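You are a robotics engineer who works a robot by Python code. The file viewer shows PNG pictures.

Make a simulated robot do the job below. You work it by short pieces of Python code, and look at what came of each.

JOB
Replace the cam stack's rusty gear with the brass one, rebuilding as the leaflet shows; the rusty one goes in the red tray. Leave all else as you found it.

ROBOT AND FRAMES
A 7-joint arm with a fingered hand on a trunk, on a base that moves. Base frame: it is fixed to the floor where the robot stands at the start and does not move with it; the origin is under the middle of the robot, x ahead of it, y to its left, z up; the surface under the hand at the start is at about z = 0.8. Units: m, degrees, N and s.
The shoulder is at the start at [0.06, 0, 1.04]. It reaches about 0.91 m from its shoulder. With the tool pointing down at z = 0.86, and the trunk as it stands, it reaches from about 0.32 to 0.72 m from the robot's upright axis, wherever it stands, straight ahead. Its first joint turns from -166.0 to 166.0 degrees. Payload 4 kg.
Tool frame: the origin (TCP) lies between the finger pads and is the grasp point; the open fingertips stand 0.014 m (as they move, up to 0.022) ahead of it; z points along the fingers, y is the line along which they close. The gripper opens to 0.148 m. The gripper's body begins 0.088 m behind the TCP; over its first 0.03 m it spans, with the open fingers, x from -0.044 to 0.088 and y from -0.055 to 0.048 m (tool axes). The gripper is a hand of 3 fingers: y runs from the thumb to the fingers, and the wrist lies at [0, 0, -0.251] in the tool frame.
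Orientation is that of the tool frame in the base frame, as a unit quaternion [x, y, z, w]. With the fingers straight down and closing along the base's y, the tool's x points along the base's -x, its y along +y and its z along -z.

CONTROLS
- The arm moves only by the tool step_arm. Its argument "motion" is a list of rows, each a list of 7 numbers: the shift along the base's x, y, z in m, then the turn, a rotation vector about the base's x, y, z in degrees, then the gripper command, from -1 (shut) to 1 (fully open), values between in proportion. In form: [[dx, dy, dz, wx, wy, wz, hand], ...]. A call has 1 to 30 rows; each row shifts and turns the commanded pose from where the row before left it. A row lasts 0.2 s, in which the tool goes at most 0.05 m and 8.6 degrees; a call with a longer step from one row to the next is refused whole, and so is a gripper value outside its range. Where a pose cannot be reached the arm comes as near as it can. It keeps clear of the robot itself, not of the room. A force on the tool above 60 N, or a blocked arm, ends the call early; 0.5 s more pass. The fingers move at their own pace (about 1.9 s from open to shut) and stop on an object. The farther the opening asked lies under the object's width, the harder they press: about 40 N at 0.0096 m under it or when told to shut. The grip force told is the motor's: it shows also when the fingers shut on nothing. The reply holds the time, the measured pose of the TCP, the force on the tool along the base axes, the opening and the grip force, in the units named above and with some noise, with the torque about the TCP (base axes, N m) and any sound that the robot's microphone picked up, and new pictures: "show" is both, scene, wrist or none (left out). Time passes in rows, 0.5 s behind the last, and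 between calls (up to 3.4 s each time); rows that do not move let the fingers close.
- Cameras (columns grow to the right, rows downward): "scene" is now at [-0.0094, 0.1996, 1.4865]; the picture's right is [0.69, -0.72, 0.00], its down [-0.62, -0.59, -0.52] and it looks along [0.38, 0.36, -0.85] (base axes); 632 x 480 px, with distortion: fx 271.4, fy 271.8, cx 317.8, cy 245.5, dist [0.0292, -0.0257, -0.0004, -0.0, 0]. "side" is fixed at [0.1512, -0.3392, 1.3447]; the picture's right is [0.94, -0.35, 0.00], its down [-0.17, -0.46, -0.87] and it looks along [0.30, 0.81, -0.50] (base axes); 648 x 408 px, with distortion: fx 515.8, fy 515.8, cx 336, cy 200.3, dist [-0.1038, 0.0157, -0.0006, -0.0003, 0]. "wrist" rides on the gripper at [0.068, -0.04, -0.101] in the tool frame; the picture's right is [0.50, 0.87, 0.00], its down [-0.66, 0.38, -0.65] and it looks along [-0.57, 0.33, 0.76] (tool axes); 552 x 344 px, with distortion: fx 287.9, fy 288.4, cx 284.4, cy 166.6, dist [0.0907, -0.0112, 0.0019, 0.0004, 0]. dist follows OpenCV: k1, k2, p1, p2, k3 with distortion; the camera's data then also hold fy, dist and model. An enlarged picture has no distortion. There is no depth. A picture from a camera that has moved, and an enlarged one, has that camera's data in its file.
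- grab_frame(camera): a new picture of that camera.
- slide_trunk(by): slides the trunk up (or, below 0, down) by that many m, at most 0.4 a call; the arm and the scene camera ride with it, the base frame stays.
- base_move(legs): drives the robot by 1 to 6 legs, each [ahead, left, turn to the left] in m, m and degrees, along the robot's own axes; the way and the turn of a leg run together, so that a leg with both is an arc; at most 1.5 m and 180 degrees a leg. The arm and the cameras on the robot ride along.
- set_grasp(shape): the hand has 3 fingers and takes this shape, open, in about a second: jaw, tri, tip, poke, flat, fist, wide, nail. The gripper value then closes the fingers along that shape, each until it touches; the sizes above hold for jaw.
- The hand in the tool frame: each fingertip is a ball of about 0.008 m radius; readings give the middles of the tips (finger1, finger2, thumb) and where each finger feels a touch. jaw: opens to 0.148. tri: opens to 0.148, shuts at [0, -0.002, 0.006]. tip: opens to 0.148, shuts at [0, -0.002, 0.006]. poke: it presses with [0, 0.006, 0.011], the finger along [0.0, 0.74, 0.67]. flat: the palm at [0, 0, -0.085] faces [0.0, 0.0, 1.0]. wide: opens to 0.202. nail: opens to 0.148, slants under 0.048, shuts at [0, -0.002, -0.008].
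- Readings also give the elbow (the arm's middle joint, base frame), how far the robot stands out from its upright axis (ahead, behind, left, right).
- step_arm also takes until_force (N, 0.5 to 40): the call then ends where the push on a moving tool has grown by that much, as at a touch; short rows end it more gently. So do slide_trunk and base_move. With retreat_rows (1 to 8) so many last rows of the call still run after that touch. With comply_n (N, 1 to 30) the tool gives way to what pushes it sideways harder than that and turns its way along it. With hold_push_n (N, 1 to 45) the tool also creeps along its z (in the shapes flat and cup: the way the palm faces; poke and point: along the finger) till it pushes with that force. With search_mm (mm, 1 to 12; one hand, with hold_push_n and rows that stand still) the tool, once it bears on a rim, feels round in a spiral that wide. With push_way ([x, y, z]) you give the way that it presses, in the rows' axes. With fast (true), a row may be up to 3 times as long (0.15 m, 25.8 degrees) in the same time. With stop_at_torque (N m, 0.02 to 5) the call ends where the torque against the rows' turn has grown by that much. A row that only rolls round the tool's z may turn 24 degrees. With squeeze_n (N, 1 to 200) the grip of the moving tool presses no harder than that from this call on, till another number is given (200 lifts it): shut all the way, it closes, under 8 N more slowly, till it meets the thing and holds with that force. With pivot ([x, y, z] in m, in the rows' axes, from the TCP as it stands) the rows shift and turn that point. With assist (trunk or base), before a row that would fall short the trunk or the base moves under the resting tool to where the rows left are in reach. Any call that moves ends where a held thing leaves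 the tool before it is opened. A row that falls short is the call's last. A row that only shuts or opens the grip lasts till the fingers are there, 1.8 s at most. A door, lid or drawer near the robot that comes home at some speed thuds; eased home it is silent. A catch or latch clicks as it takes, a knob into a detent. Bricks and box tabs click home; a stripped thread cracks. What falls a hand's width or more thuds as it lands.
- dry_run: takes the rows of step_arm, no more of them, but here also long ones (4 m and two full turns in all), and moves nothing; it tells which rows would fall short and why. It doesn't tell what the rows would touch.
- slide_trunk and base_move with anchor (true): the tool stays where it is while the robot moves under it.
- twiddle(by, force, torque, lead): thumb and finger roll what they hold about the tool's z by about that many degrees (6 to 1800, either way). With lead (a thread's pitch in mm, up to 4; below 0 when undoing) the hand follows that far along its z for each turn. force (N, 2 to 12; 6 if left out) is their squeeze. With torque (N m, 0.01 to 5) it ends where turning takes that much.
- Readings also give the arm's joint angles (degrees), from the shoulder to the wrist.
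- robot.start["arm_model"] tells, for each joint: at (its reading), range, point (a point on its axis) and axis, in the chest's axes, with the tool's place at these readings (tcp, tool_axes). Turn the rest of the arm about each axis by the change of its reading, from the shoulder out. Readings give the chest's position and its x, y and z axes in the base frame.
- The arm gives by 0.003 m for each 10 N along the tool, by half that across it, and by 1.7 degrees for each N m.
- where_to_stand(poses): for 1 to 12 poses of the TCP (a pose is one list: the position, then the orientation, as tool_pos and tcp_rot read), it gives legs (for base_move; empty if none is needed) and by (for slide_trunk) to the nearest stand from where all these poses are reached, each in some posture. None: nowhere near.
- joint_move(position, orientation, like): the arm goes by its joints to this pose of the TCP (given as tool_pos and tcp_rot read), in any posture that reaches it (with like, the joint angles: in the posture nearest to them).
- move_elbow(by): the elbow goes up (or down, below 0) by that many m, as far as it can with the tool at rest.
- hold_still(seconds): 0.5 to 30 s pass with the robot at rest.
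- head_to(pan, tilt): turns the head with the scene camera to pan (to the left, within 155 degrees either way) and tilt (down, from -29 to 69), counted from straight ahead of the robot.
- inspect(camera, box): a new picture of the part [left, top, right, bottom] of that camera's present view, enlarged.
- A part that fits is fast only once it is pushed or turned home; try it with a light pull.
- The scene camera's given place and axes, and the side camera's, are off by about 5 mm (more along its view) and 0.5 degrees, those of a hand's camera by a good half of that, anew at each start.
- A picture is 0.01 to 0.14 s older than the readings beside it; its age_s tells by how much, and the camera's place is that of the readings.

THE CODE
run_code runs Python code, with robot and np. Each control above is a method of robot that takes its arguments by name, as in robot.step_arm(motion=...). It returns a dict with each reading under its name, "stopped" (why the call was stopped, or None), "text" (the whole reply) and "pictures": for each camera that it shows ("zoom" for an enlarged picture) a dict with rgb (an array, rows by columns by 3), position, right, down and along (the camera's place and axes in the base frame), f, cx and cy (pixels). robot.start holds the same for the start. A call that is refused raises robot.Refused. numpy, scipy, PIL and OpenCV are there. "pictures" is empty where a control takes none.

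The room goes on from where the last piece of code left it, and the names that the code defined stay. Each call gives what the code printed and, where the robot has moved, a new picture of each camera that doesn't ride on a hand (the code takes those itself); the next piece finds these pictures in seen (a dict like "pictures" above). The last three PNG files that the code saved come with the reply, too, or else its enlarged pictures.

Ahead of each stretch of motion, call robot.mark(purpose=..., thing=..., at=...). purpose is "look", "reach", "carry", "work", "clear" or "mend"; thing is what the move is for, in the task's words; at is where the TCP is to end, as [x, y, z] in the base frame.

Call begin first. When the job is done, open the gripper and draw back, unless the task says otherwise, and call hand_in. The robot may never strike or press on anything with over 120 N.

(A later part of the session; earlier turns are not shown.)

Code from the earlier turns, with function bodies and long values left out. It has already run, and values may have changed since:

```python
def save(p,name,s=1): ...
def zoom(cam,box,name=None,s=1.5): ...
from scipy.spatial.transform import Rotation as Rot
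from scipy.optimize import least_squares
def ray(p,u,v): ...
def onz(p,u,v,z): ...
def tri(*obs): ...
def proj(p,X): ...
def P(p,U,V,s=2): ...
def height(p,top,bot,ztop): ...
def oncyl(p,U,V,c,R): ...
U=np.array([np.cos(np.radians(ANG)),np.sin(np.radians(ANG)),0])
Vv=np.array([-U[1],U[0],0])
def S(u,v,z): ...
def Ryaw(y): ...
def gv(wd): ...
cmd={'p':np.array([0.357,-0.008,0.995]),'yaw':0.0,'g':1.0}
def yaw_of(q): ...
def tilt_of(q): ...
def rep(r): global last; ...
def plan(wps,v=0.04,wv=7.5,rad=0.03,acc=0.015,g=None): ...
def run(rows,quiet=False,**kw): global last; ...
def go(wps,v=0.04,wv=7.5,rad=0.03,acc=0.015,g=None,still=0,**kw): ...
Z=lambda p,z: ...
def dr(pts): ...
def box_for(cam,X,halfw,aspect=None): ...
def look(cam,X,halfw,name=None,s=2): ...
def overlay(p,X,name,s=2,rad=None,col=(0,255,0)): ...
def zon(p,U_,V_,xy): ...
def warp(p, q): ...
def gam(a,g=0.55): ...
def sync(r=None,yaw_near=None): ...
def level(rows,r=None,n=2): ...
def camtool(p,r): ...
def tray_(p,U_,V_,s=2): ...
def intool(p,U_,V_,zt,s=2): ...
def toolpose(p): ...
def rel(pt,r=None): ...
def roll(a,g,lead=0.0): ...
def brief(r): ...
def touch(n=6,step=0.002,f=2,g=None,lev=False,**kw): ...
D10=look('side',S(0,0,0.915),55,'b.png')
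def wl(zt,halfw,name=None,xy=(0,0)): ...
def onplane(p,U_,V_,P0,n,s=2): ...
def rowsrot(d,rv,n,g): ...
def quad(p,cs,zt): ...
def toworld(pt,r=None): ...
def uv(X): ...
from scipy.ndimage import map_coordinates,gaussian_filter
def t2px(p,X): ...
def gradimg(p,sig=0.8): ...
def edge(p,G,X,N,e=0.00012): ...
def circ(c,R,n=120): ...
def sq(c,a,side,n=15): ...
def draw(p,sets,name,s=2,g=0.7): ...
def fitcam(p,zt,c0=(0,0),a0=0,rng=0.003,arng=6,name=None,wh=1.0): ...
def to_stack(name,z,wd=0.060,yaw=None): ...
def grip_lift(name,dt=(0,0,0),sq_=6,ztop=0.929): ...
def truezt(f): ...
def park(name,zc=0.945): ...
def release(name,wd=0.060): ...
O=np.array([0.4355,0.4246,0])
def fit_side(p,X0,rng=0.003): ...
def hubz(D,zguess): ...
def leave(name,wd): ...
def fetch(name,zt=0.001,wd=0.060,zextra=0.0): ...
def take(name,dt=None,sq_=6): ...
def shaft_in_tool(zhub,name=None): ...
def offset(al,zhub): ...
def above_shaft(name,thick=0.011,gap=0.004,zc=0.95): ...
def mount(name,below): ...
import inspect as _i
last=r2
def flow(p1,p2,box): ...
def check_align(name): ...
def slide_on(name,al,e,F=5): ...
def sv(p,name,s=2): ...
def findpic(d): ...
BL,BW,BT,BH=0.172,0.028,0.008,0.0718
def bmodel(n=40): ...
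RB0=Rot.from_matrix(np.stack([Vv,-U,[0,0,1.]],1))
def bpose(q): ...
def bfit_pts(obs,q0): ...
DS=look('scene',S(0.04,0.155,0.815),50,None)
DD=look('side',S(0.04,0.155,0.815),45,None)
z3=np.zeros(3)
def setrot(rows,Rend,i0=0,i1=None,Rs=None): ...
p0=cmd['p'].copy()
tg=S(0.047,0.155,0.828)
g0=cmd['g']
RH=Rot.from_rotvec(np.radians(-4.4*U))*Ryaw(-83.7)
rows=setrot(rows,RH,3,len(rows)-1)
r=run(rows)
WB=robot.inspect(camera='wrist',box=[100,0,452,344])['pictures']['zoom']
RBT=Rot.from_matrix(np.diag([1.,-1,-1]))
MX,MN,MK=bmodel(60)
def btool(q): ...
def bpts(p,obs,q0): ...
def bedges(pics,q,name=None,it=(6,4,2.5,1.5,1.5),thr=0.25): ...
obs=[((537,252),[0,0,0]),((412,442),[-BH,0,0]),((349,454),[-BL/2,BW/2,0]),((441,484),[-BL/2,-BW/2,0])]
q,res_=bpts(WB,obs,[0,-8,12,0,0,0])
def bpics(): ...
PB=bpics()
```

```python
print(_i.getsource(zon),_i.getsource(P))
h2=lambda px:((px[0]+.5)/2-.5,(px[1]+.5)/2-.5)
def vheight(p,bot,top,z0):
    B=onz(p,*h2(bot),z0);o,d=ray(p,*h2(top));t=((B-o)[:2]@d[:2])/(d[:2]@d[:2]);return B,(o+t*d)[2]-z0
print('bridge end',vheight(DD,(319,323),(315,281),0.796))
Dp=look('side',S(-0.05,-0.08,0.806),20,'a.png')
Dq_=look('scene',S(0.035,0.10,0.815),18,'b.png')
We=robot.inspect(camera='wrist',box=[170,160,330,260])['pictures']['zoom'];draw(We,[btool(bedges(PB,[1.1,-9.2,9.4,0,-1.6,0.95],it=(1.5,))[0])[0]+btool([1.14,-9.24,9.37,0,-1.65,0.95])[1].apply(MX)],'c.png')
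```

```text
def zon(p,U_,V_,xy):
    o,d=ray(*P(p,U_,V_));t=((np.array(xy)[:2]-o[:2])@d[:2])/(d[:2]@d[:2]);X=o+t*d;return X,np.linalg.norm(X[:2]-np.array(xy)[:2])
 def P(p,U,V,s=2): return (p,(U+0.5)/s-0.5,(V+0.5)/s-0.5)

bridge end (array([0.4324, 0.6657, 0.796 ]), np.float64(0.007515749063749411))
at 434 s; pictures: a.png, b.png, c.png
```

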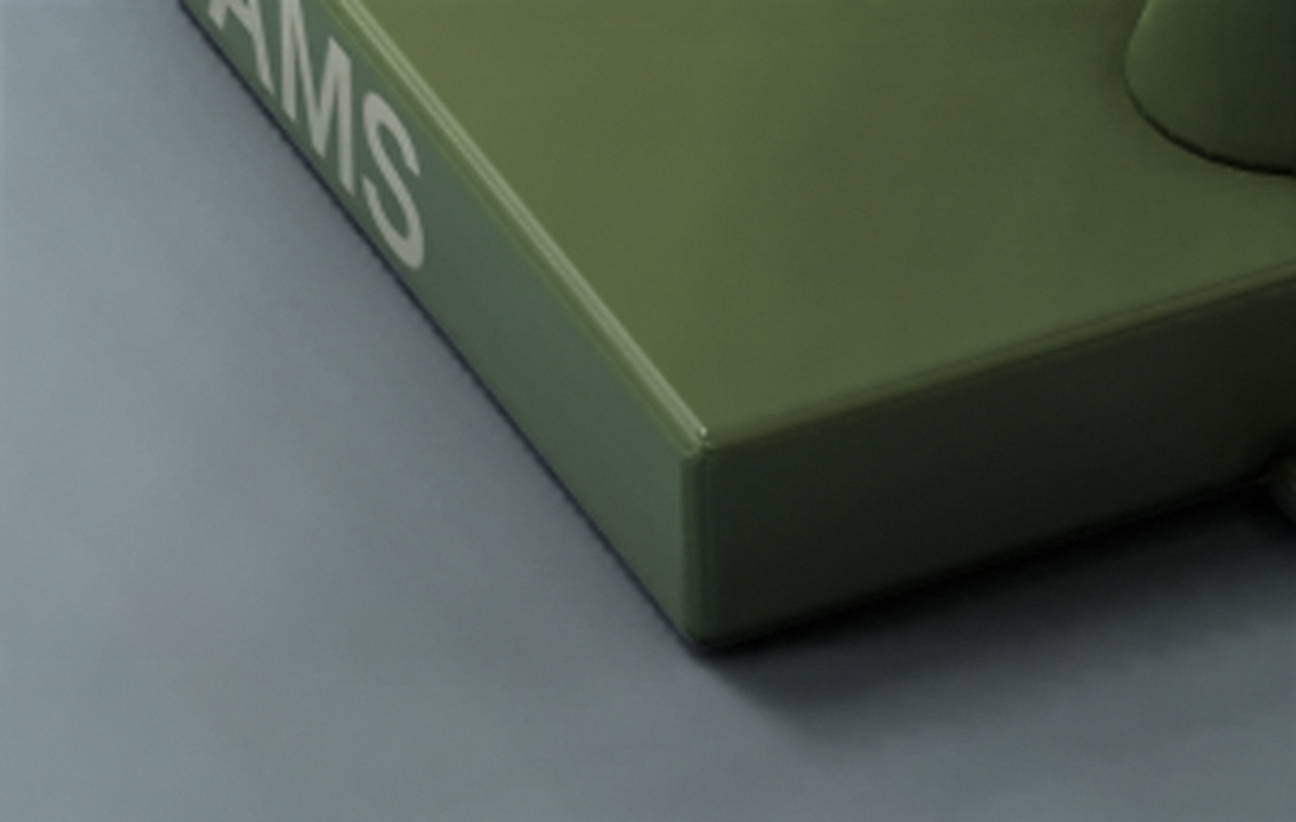

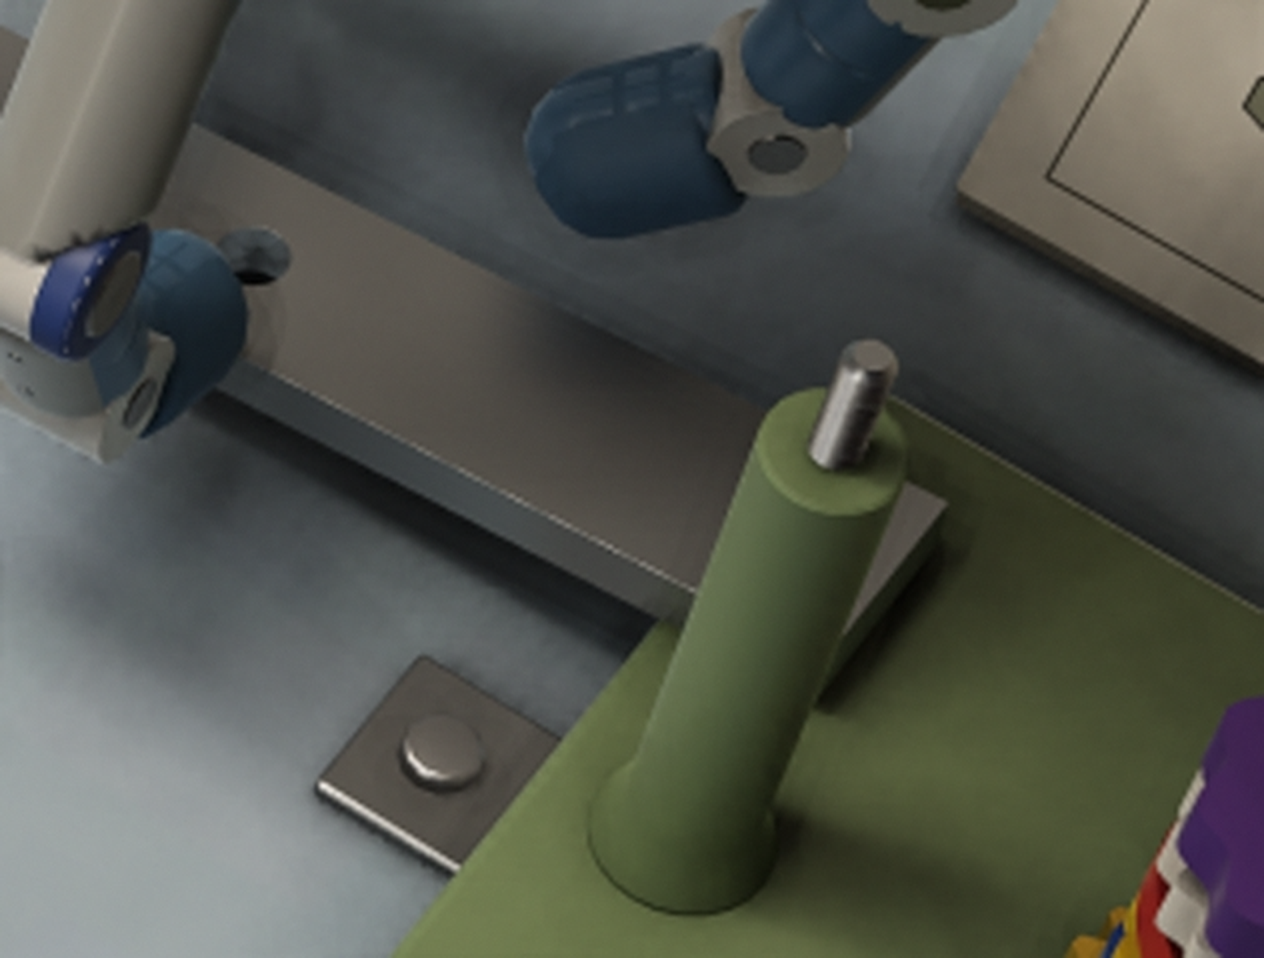

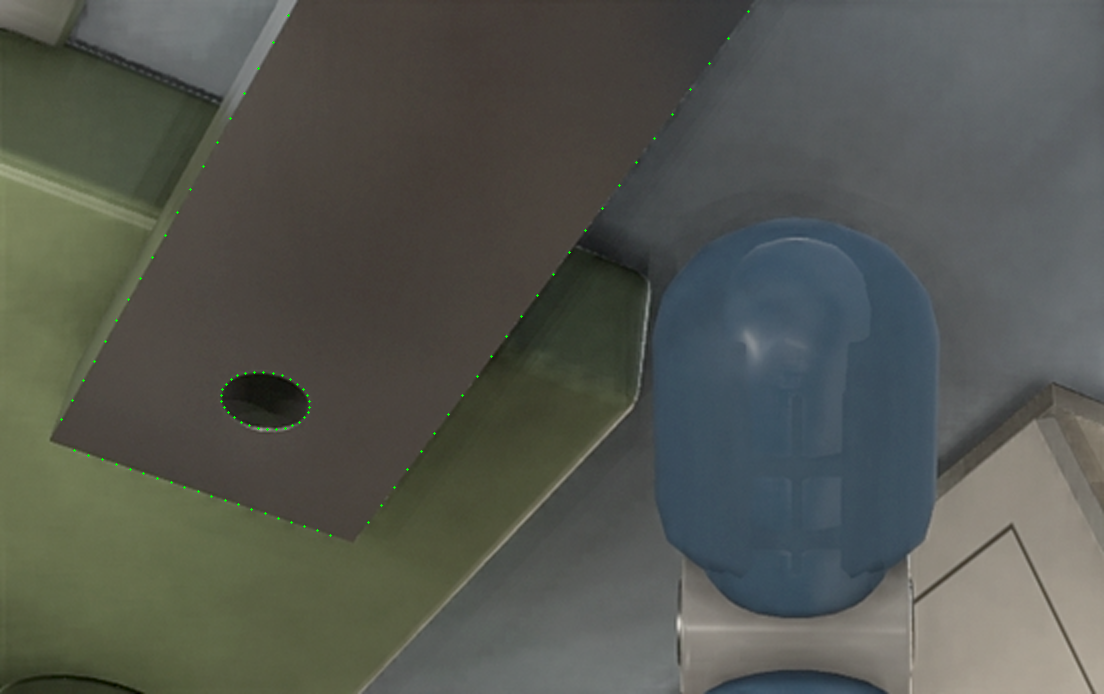

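```python
B,hp=vheight(Dp,(700,651),(698,440),0.796);print('plate',B,uv(B+[0.0032,-0.0002,0]),hp)
# bridge ends from side camera (left end) in arm frame
for px in [(315,281),(476,244),(429,288)]:
    print(px,uv(onz(DD,*h2(px),0.796+0.008+(0.0012 if px==(429,288) else 0))+[0.0032,-0.0002,0.004]))
print('plate left edge by wrist');
for px,z_ in [((636,400),0.8+hp),((650,275),0.8),((70,42),0.8)]:
    o,d=ray(We,*h2(px));print(px,uv(o+d*(z_-o[2])/d[2]))
t,Rb=btool([1.14,-9.24,9.37,0,-1.65,0.95])
for b in ([BL/2,0,-BT],[0,0,0],[-0.07,0,-BT],[-BH,0,0]): print(b,uv(toworld(t+Rb.apply(b))))
# seated bridge in the side camera: dims
print(D10.keys());sv(D10,'a.png')
```

```text
plate [0.3924 0.3311 0.796 ] [-0.0491 -0.0892  0.796 ] 0.015613892593159706
(315, 281) [0.0236 0.2389 0.808 ]
(476, 244) [0.0515 0.2394 0.808 ]
(429, 288) [0.038  0.2267 0.8092]
plate left edge by wrist
(636, 400) [0.0681 0.0955 0.8156]
(650, 275) [0.0687 0.0941 0.8   ]
(70, 42) [0.0116 0.0943 0.8   ]
[0.086, 0, -0.008] [0.0389 0.2406 0.8004]
[0, 0, 0] [0.0386 0.156  0.8177]
[-0.07, 0, -0.008] [0.0382 0.0855 0.8174]
[-0.0718, 0, 0] [0.0382 0.0846 0.8256]
dict_keys(['position', 'right', 'down', 'along', 'f', 'cx', 'cy', 'age_s', 'rgb'])
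at 434 s; pictures: a.png
```

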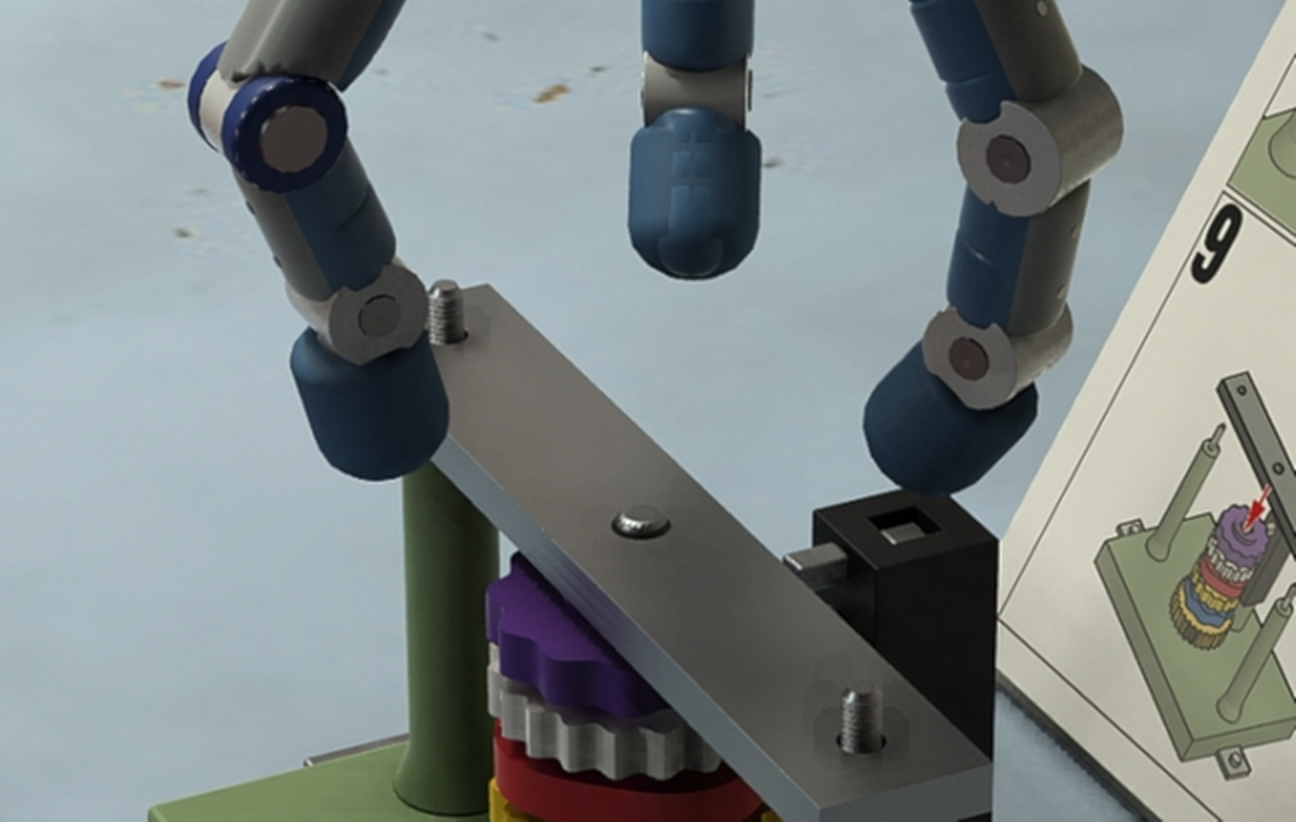

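```python
q=np.array([1.14,-9.24,9.37,0,-1.65,0.95]);Rt=Rot.from_quat(last['tcp_rot'])
Bc=toworld(q[:3]/1e3);Rn=Rt*Rot.from_rotvec(np.radians(q[3:6]));tn=Bc-Rn.apply([0,-0.008,-0.0125])
d=tn-np.array(last['tool_pos']);print(d)
g=gv(0.050)
w_=np.array([4,4,4,4,3,2,1.]);w_/=w_.sum()
lat=np.array([0.4,0.35,0.25,0,0,0,0])
rows=[[float(d[0]*lat[i]),float(d[1]*lat[i]),float(d[2]*w_[i]),0,0,0,g] for i in range(7)]
rows=setrot(rows,Rn,0,3)
r=run(rows,until_force=3)
PB=bpics();qf=bedges(PB,[0,-8,-12.5,0,0,0],'a.png',it=(10,6,4,2.5,1.5,1.5));print(qf)
look('scene',S(0.04,0.155,0.82),35,'b.png')
```

```text
[-0.0012 -0.0013 -0.0218]
t 436.3 stop None pos [0.4666, 0.5827, 0.804] cmd [0.4663 0.583  0.8053] yaw -84.6/-84.5 tilt [ 0.68 -5.88]
  F [-0.4, -0.7, 0.6] T [0.03, -0.04, 0.01] w 0.0498 gf 0.2 tips [[0.0281, 0.0154, -0.007], [-0.0289, 0.0162, -0.0067], [-0.0001, -0.0335, -0.0073]]
   {'joint angles': [-42.1, 60.5, 13.8, 58.6, -17.8, 66.9, 51.8], "joints allow a turn about the tool's z of": [140.0, -240.0]}
(array([  0.6965,  -7.9656, -12.7966,   0.321 ,  -0.2471,   0.0283]), array([0.0724, 0.0266, 0.088 , 0.1555, 0.0361, 0.0144]), 310, np.float64(0.24463518998233003))
at 436 s; pictures: scene, side, a.png, b.png
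```

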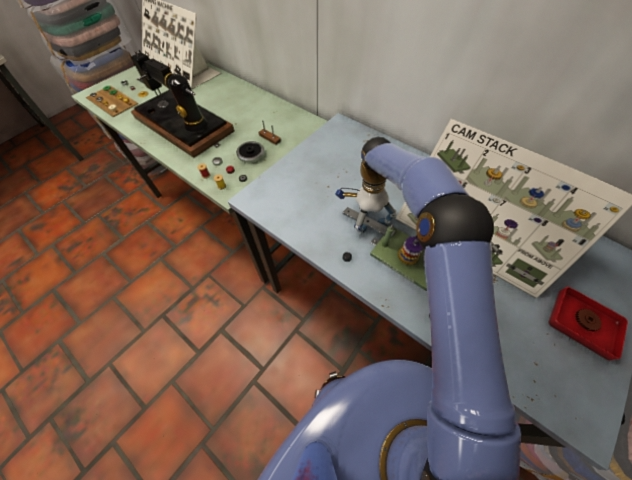

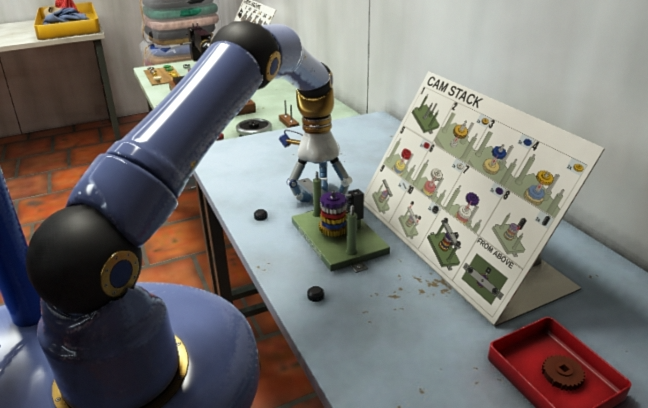

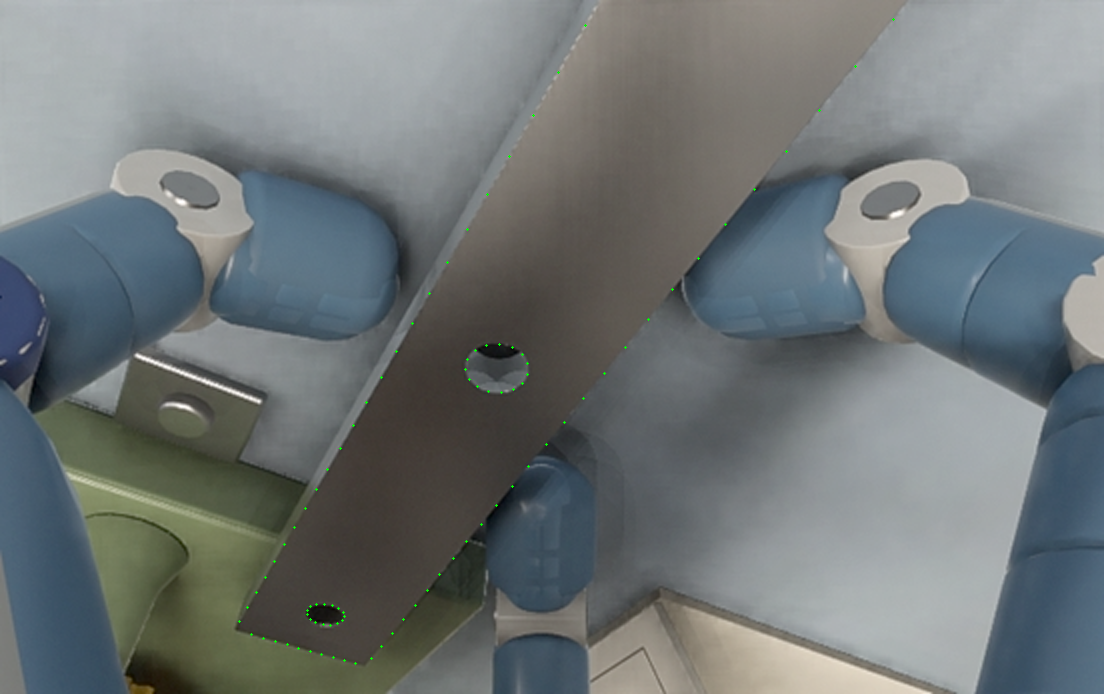

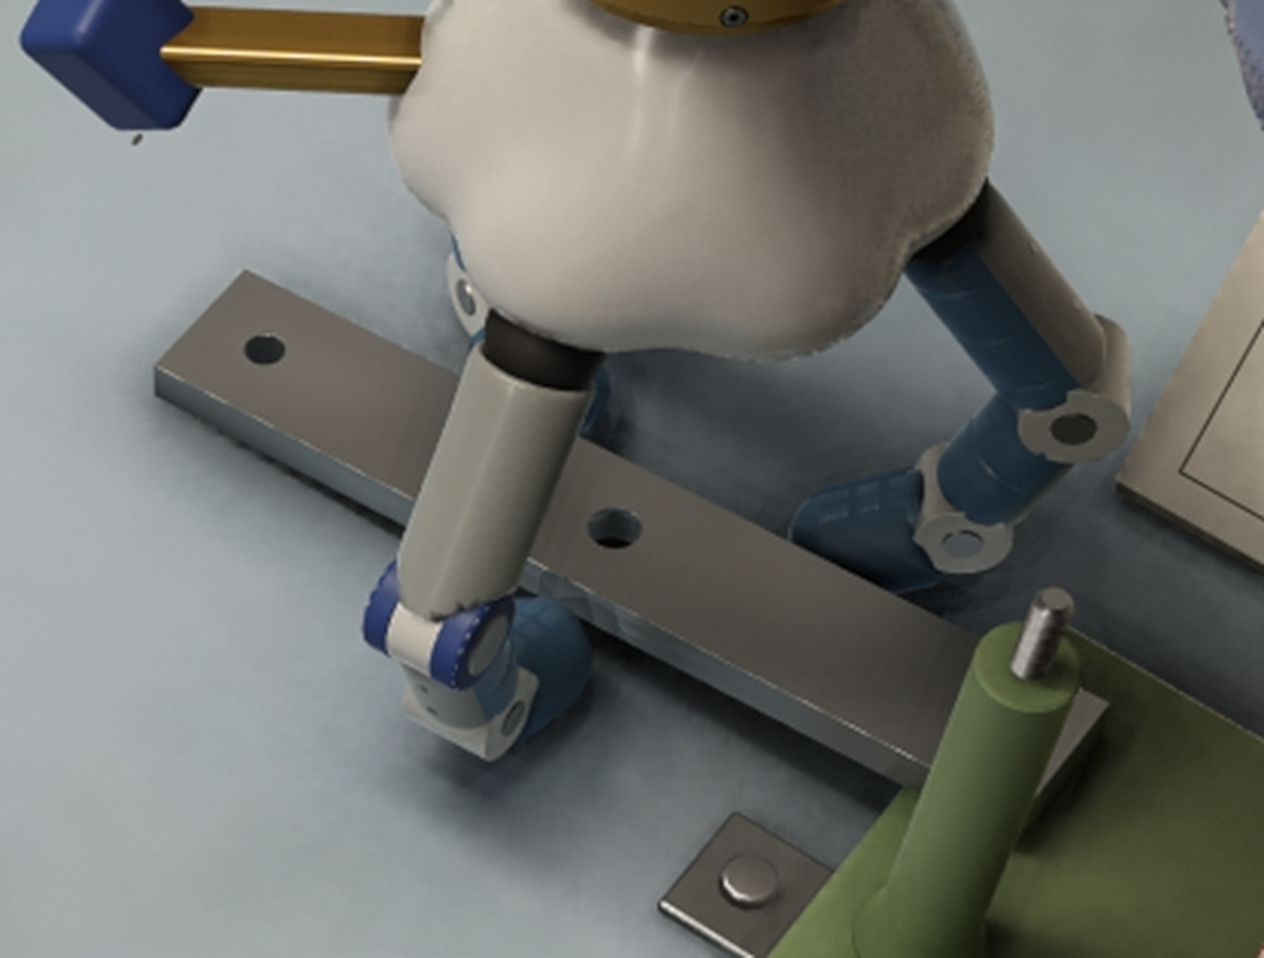

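```python
r=run([[0,0,0,0,0,0,-1]]*2,squeeze_n=6)
PB=bpics();qf=bedges(PB,qf[0],'a.png',it=(14,10,6,4,2.5,1.5,1.5));print(qf)
look('scene',S(0.04,0.155,0.82),35,'b.png')
```

```text
t 437.6 stop None pos [0.4666, 0.5827, 0.8043] cmd [0.4663 0.583  0.8053] yaw -84.6/-84.5 tilt [ 0.68 -5.88]
  F [0.6, -0.5, 1.5] T [-0.02, 0.0, 0.02] w 0.0334 gf 4.3 tips [[0.0232, 0.0126, -0.0087], [-0.0169, 0.0129, -0.0069], [0.0, -0.0288, -0.0065]]
   {'mean force': [0.22, -0.04, -0.02], 'touch': [None, [-0.0174, 0.0051, -0.0064], [0.0003, -0.0234, -0.0072]], 'joint angles': [-42.1, 60.5, 13.9, 58.5, -17.8, 66.9, 51.7], "joints allow a turn about the tool's z of": [140.0, -240.0]}
(array([  1.398 ,  -8.4157, -12.4902,   0.2658,  -0.2372,   0.2161]), array([0.0666, 0.0246, 0.0809, 0.1394, 0.0375, 0.0149]), 310, np.float64(0.25078064833864805))
at 438 s; pictures: scene, side, a.png, b.png
```

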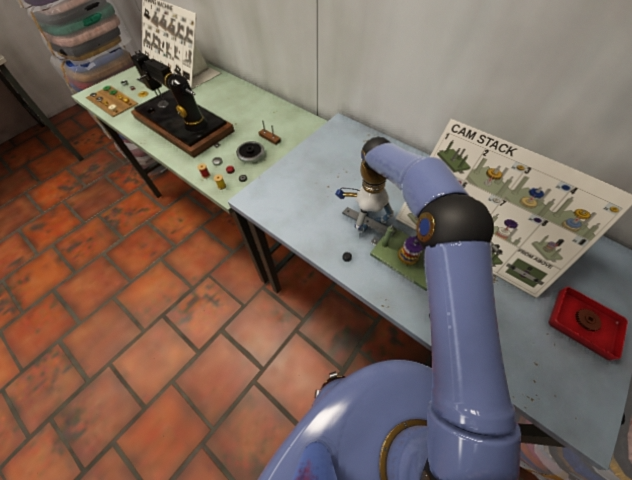

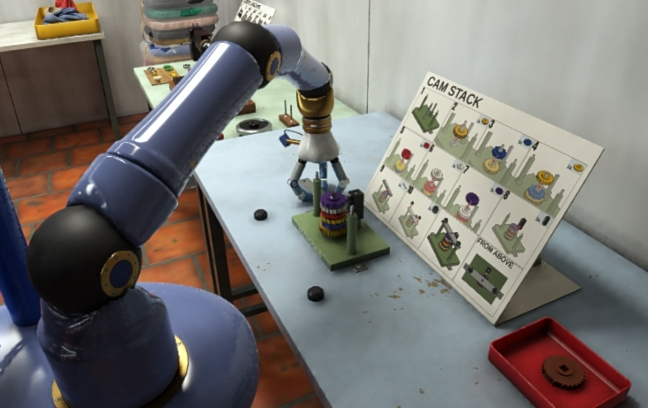

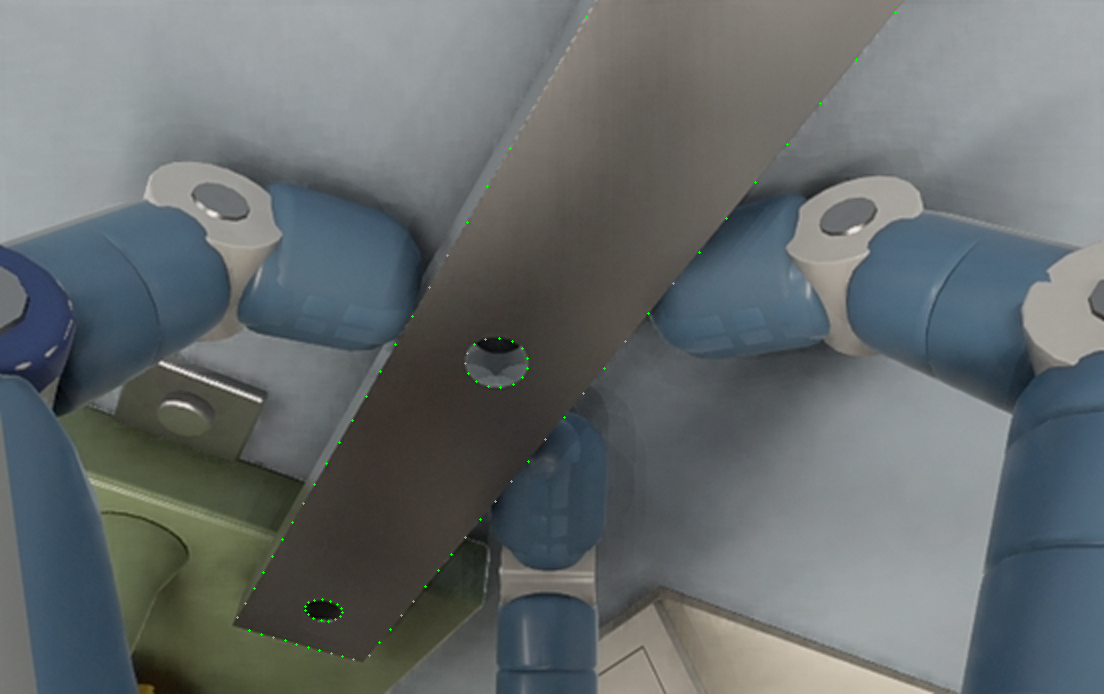

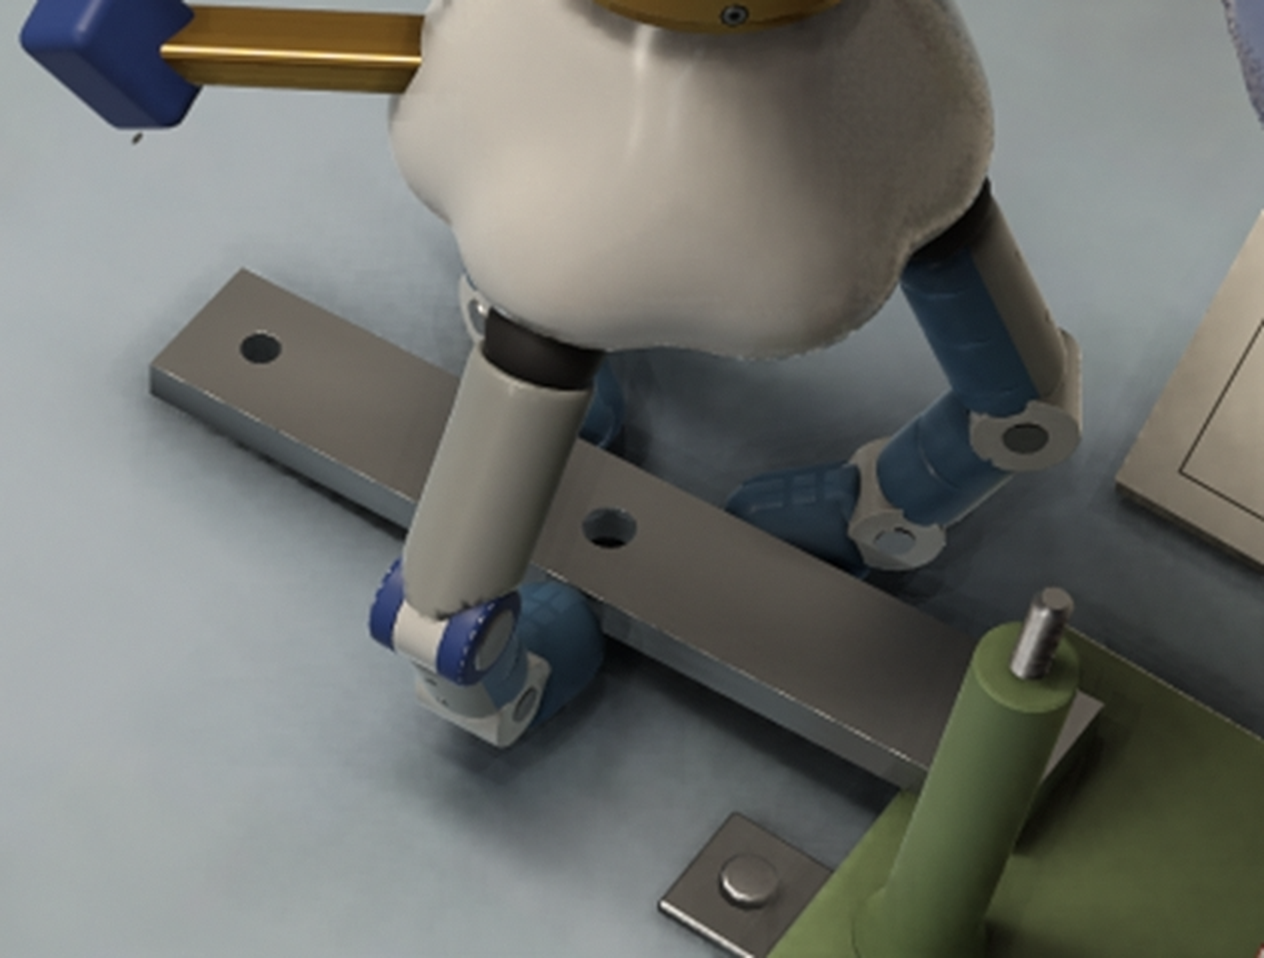

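```python
r=run([[0,0,0,0,0,0,-1]]*3,squeeze_n=9)
PB=bpics();qf=bedges(PB,qf[0],'a.png',it=(14,10,6,4,2.5,1.5,1.5));print(qf)
```

```text
t 438.4 stop None pos [0.4665, 0.5828, 0.8038] cmd [0.4663 0.583  0.8053] yaw -84.6/-84.5 tilt [ 0.68 -5.88]
  F [-0.3, 0.0, -0.4] T [0.0, 0.0, -0.01] w 0.0304 gf 8.9 tips [[0.0167, 0.0125, -0.0116], [-0.0125, 0.0118, -0.0093], [-0.0008, -0.0279, -0.0083]]
   {'mean force': [-0.06, 0.26, 0.01], 'touch': [[0.0169, 0.0055, -0.0096], [-0.0139, 0.0059, -0.0085], [0.0005, -0.0224, -0.0092]], 'joint angles': [-42.1, 60.5, 13.8, 58.6, -17.8, 66.9, 51.8], "joints allow a turn about the tool's z of": [140.0, -240.0]}
(array([  1.6268,  -8.2968, -13.5603,  -3.314 ,  -0.3143,  -0.4464]), array([0.0723, 0.0241, 0.0881, 0.1735, 0.0418, 0.013 ]), 298, np.float64(0.27471544630684597))
at 438 s; pictures: scene, side, a.png
```

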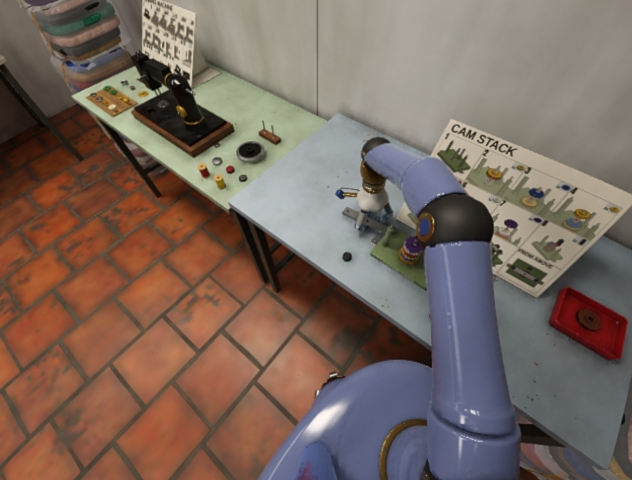

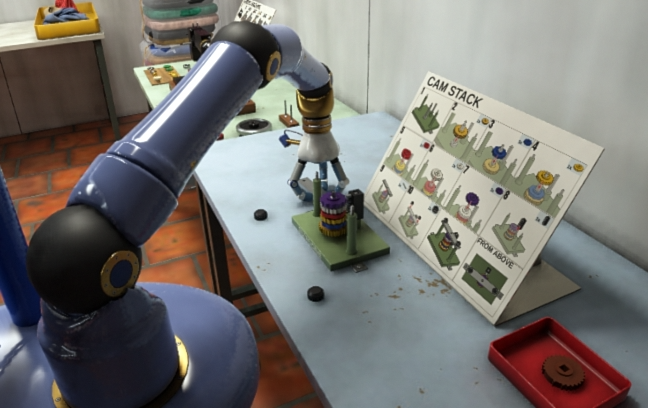

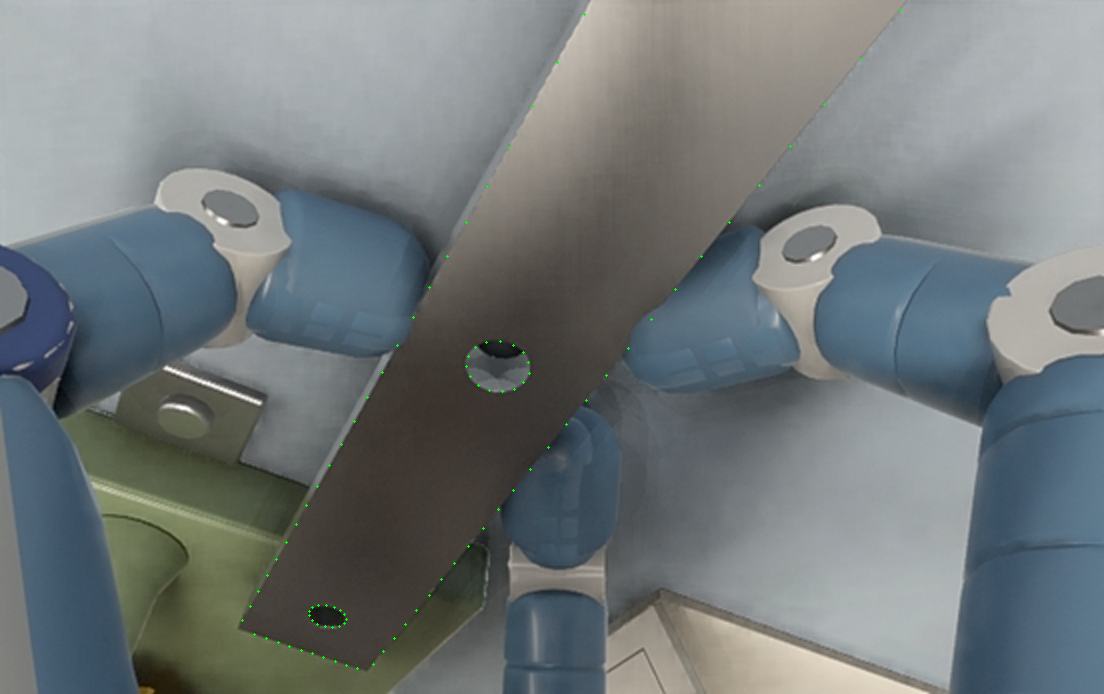

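```python
robot.mark(purpose='carry',thing='bridge',at=[*map(float,S(0.008,0,0.891))])
r=run([[0,0,0.003,0,0,0,-1],[0,0,0.005,0,0,0,-1],[0,0,0.004,0,0,0,-1]])
PB=bpics();qf=bedges(PB,qf[0],'a.png',it=(14,10,6,4,2.5,1.5,1.5));print(qf)
look('scene',S(0.04,0.155,0.83),35,'b.png')
```

```text
t 439.4 stop None pos [0.4659, 0.5822, 0.817] cmd [0.4663 0.583  0.8173] yaw -84.6/-84.5 tilt [ 0.68 -5.88]
  F [-0.9, -0.3, -0.9] T [0.02, 0.03, 0.01] w 0.0299 gf 8.8 tips [[0.0174, 0.0116, -0.0111], [-0.0134, 0.0106, -0.0085], [-0.0008, -0.0279, -0.0083]]
   {'touch': [[0.0172, 0.0048, -0.0103], [-0.0136, 0.0061, -0.0083], [0.0001, -0.0218, -0.0087]], 'joint angles': [-42.1, 59.4, 13.9, 58.5, -17.6, 68.0, 51.6], "joints allow a turn about the tool's z of": [140.0, -240.0]}
(array([  1.7668,  -8.5342, -13.5776,  -3.3727,  -0.4112,  -0.4882]), array([0.0564, 0.0192, 0.0661, 0.148 , 0.0326, 0.0117]), 303, np.float64(0.24872804973671475))
at 439 s; pictures: scene, side, a.png, b.png
```

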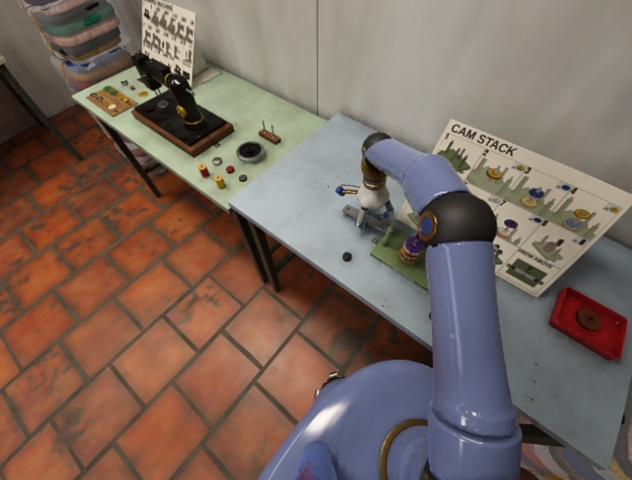

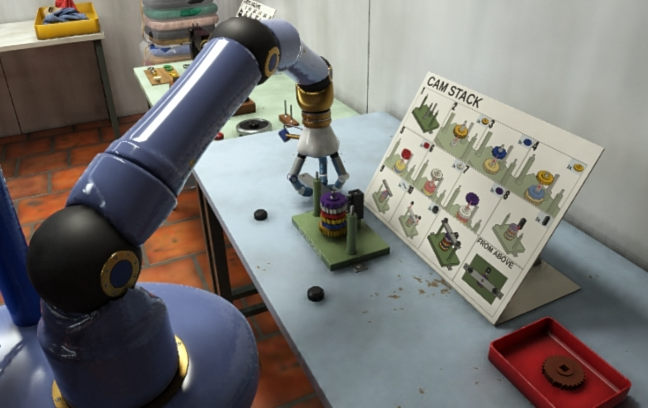

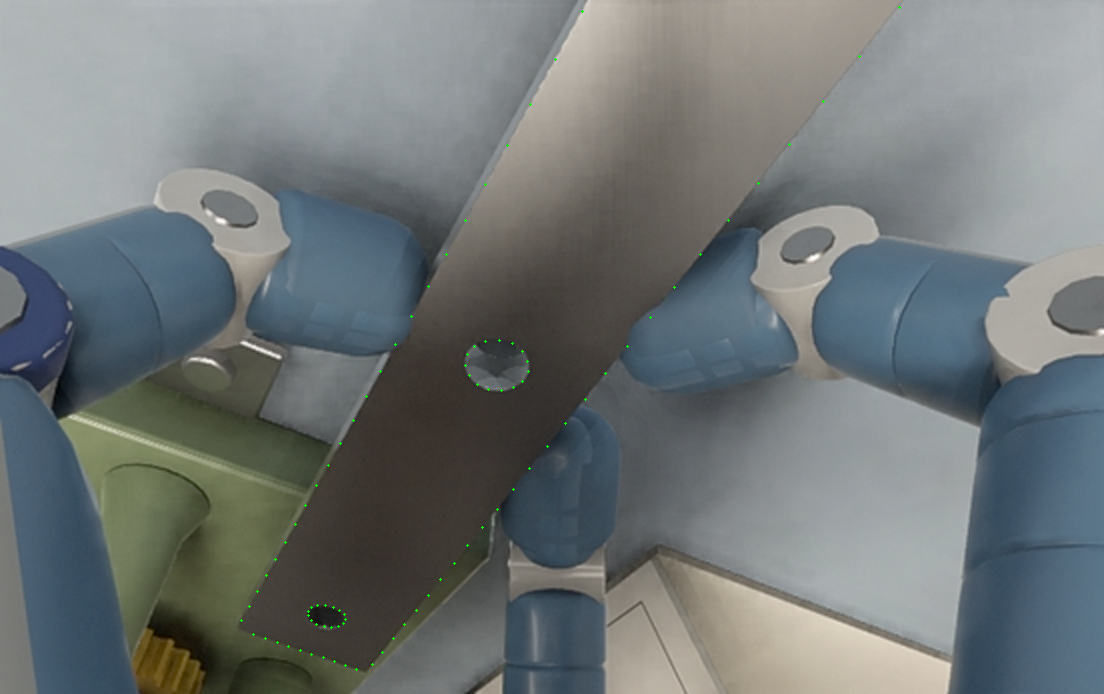

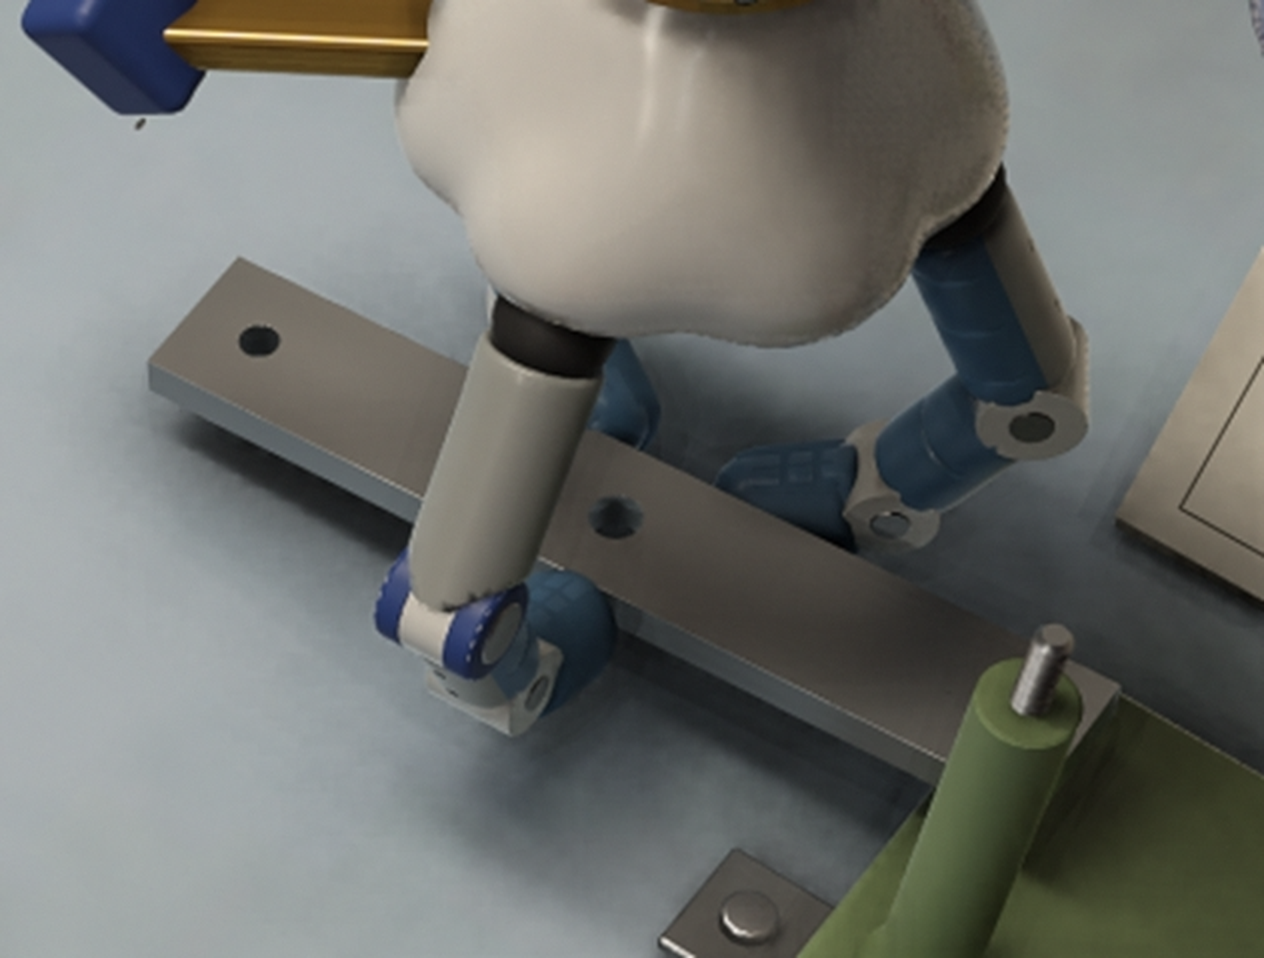

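```python
def bridge_goal(q,ztop,off=np.zeros(3),dyaw=0):
    t,Rb=btool(q);Rg=Rot.from_rotvec([0,0,np.radians(dyaw)])*RB0*Rb.inv();return Z(O+off,ztop)-Rg.apply(t),Rg
tg,Rg=bridge_goal(qf[0],0.9225);print(tg)
sync();p0=cmd['p'].copy()
rows=plan([(Z(p0,0.928),None),(Z(tg,0.928),None),(tg,None)],v=0.026,rad=0.025,acc=0.007,g=-1);print(len(rows))
rows=setrot(rows,Rg,2,len(rows)-3)
r=run(rows)
PB=bpics();qf=bedges(PB,qf[0],'a.png',it=(14,10,6,4,2.5,1.5,1.5));print(qf)
def bworld(q):
    t,Rb=btool(q);return toworld(t),Rot.from_quat(last['tcp_rot'])*Rb
c,Rw=bworld(qf[0]);print('centre',uv(c),'rot about U,V,Z',[round(float(np.degrees((Rw*RB0.inv()).as_rotvec())@a),2) for a in (U,Vv,[0,0,1])])
DB=look('side',S(0,0,0.905),52,'b.png');SB=look('scene',S(0,0,0.905),42,'c.png')
```

```text
[0.4433 0.4236 0.9084]
15
t 442.8 stop None pos [0.4442, 0.4233, 0.9093] cmd [0.4433 0.4236 0.9084] yaw -84.7/-84.9 tilt [-3.57 -0.  ]
  F [0.3, 0.1, -0.7] T [0.05, -0.01, 0.04] w 0.0292 gf 8.6 tips [[0.0167, 0.0107, -0.0104], [-0.0133, 0.0111, -0.0093], [-0.0008, -0.0279, -0.0083]]
   {'touch': [[0.0159, 0.0052, -0.0099], [-0.0132, 0.0058, -0.0089], [-0.0001, -0.0215, -0.0077]], 'joint angles': [-19.6, 30.8, 19.9, 95.2, -9.2, 58.9, 36.8], "joints allow a turn about the tool's z of": [190.0, -250.0]}
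(array([  2.4639,  -8.6371, -13.991 ,  -2.3861,  -1.7288,  -0.8774]), array([0.0988, 0.033 , 0.1169, 0.2532, 0.0483, 0.0144]), 291, np.float64(0.25445090499191136))
centre [0.0008 0.0003 0.9238] rot about U,V,Z [-1.37, 1.17, 0.52]
at 443 s; pictures: scene, side, a.png, b.png, c.png
```

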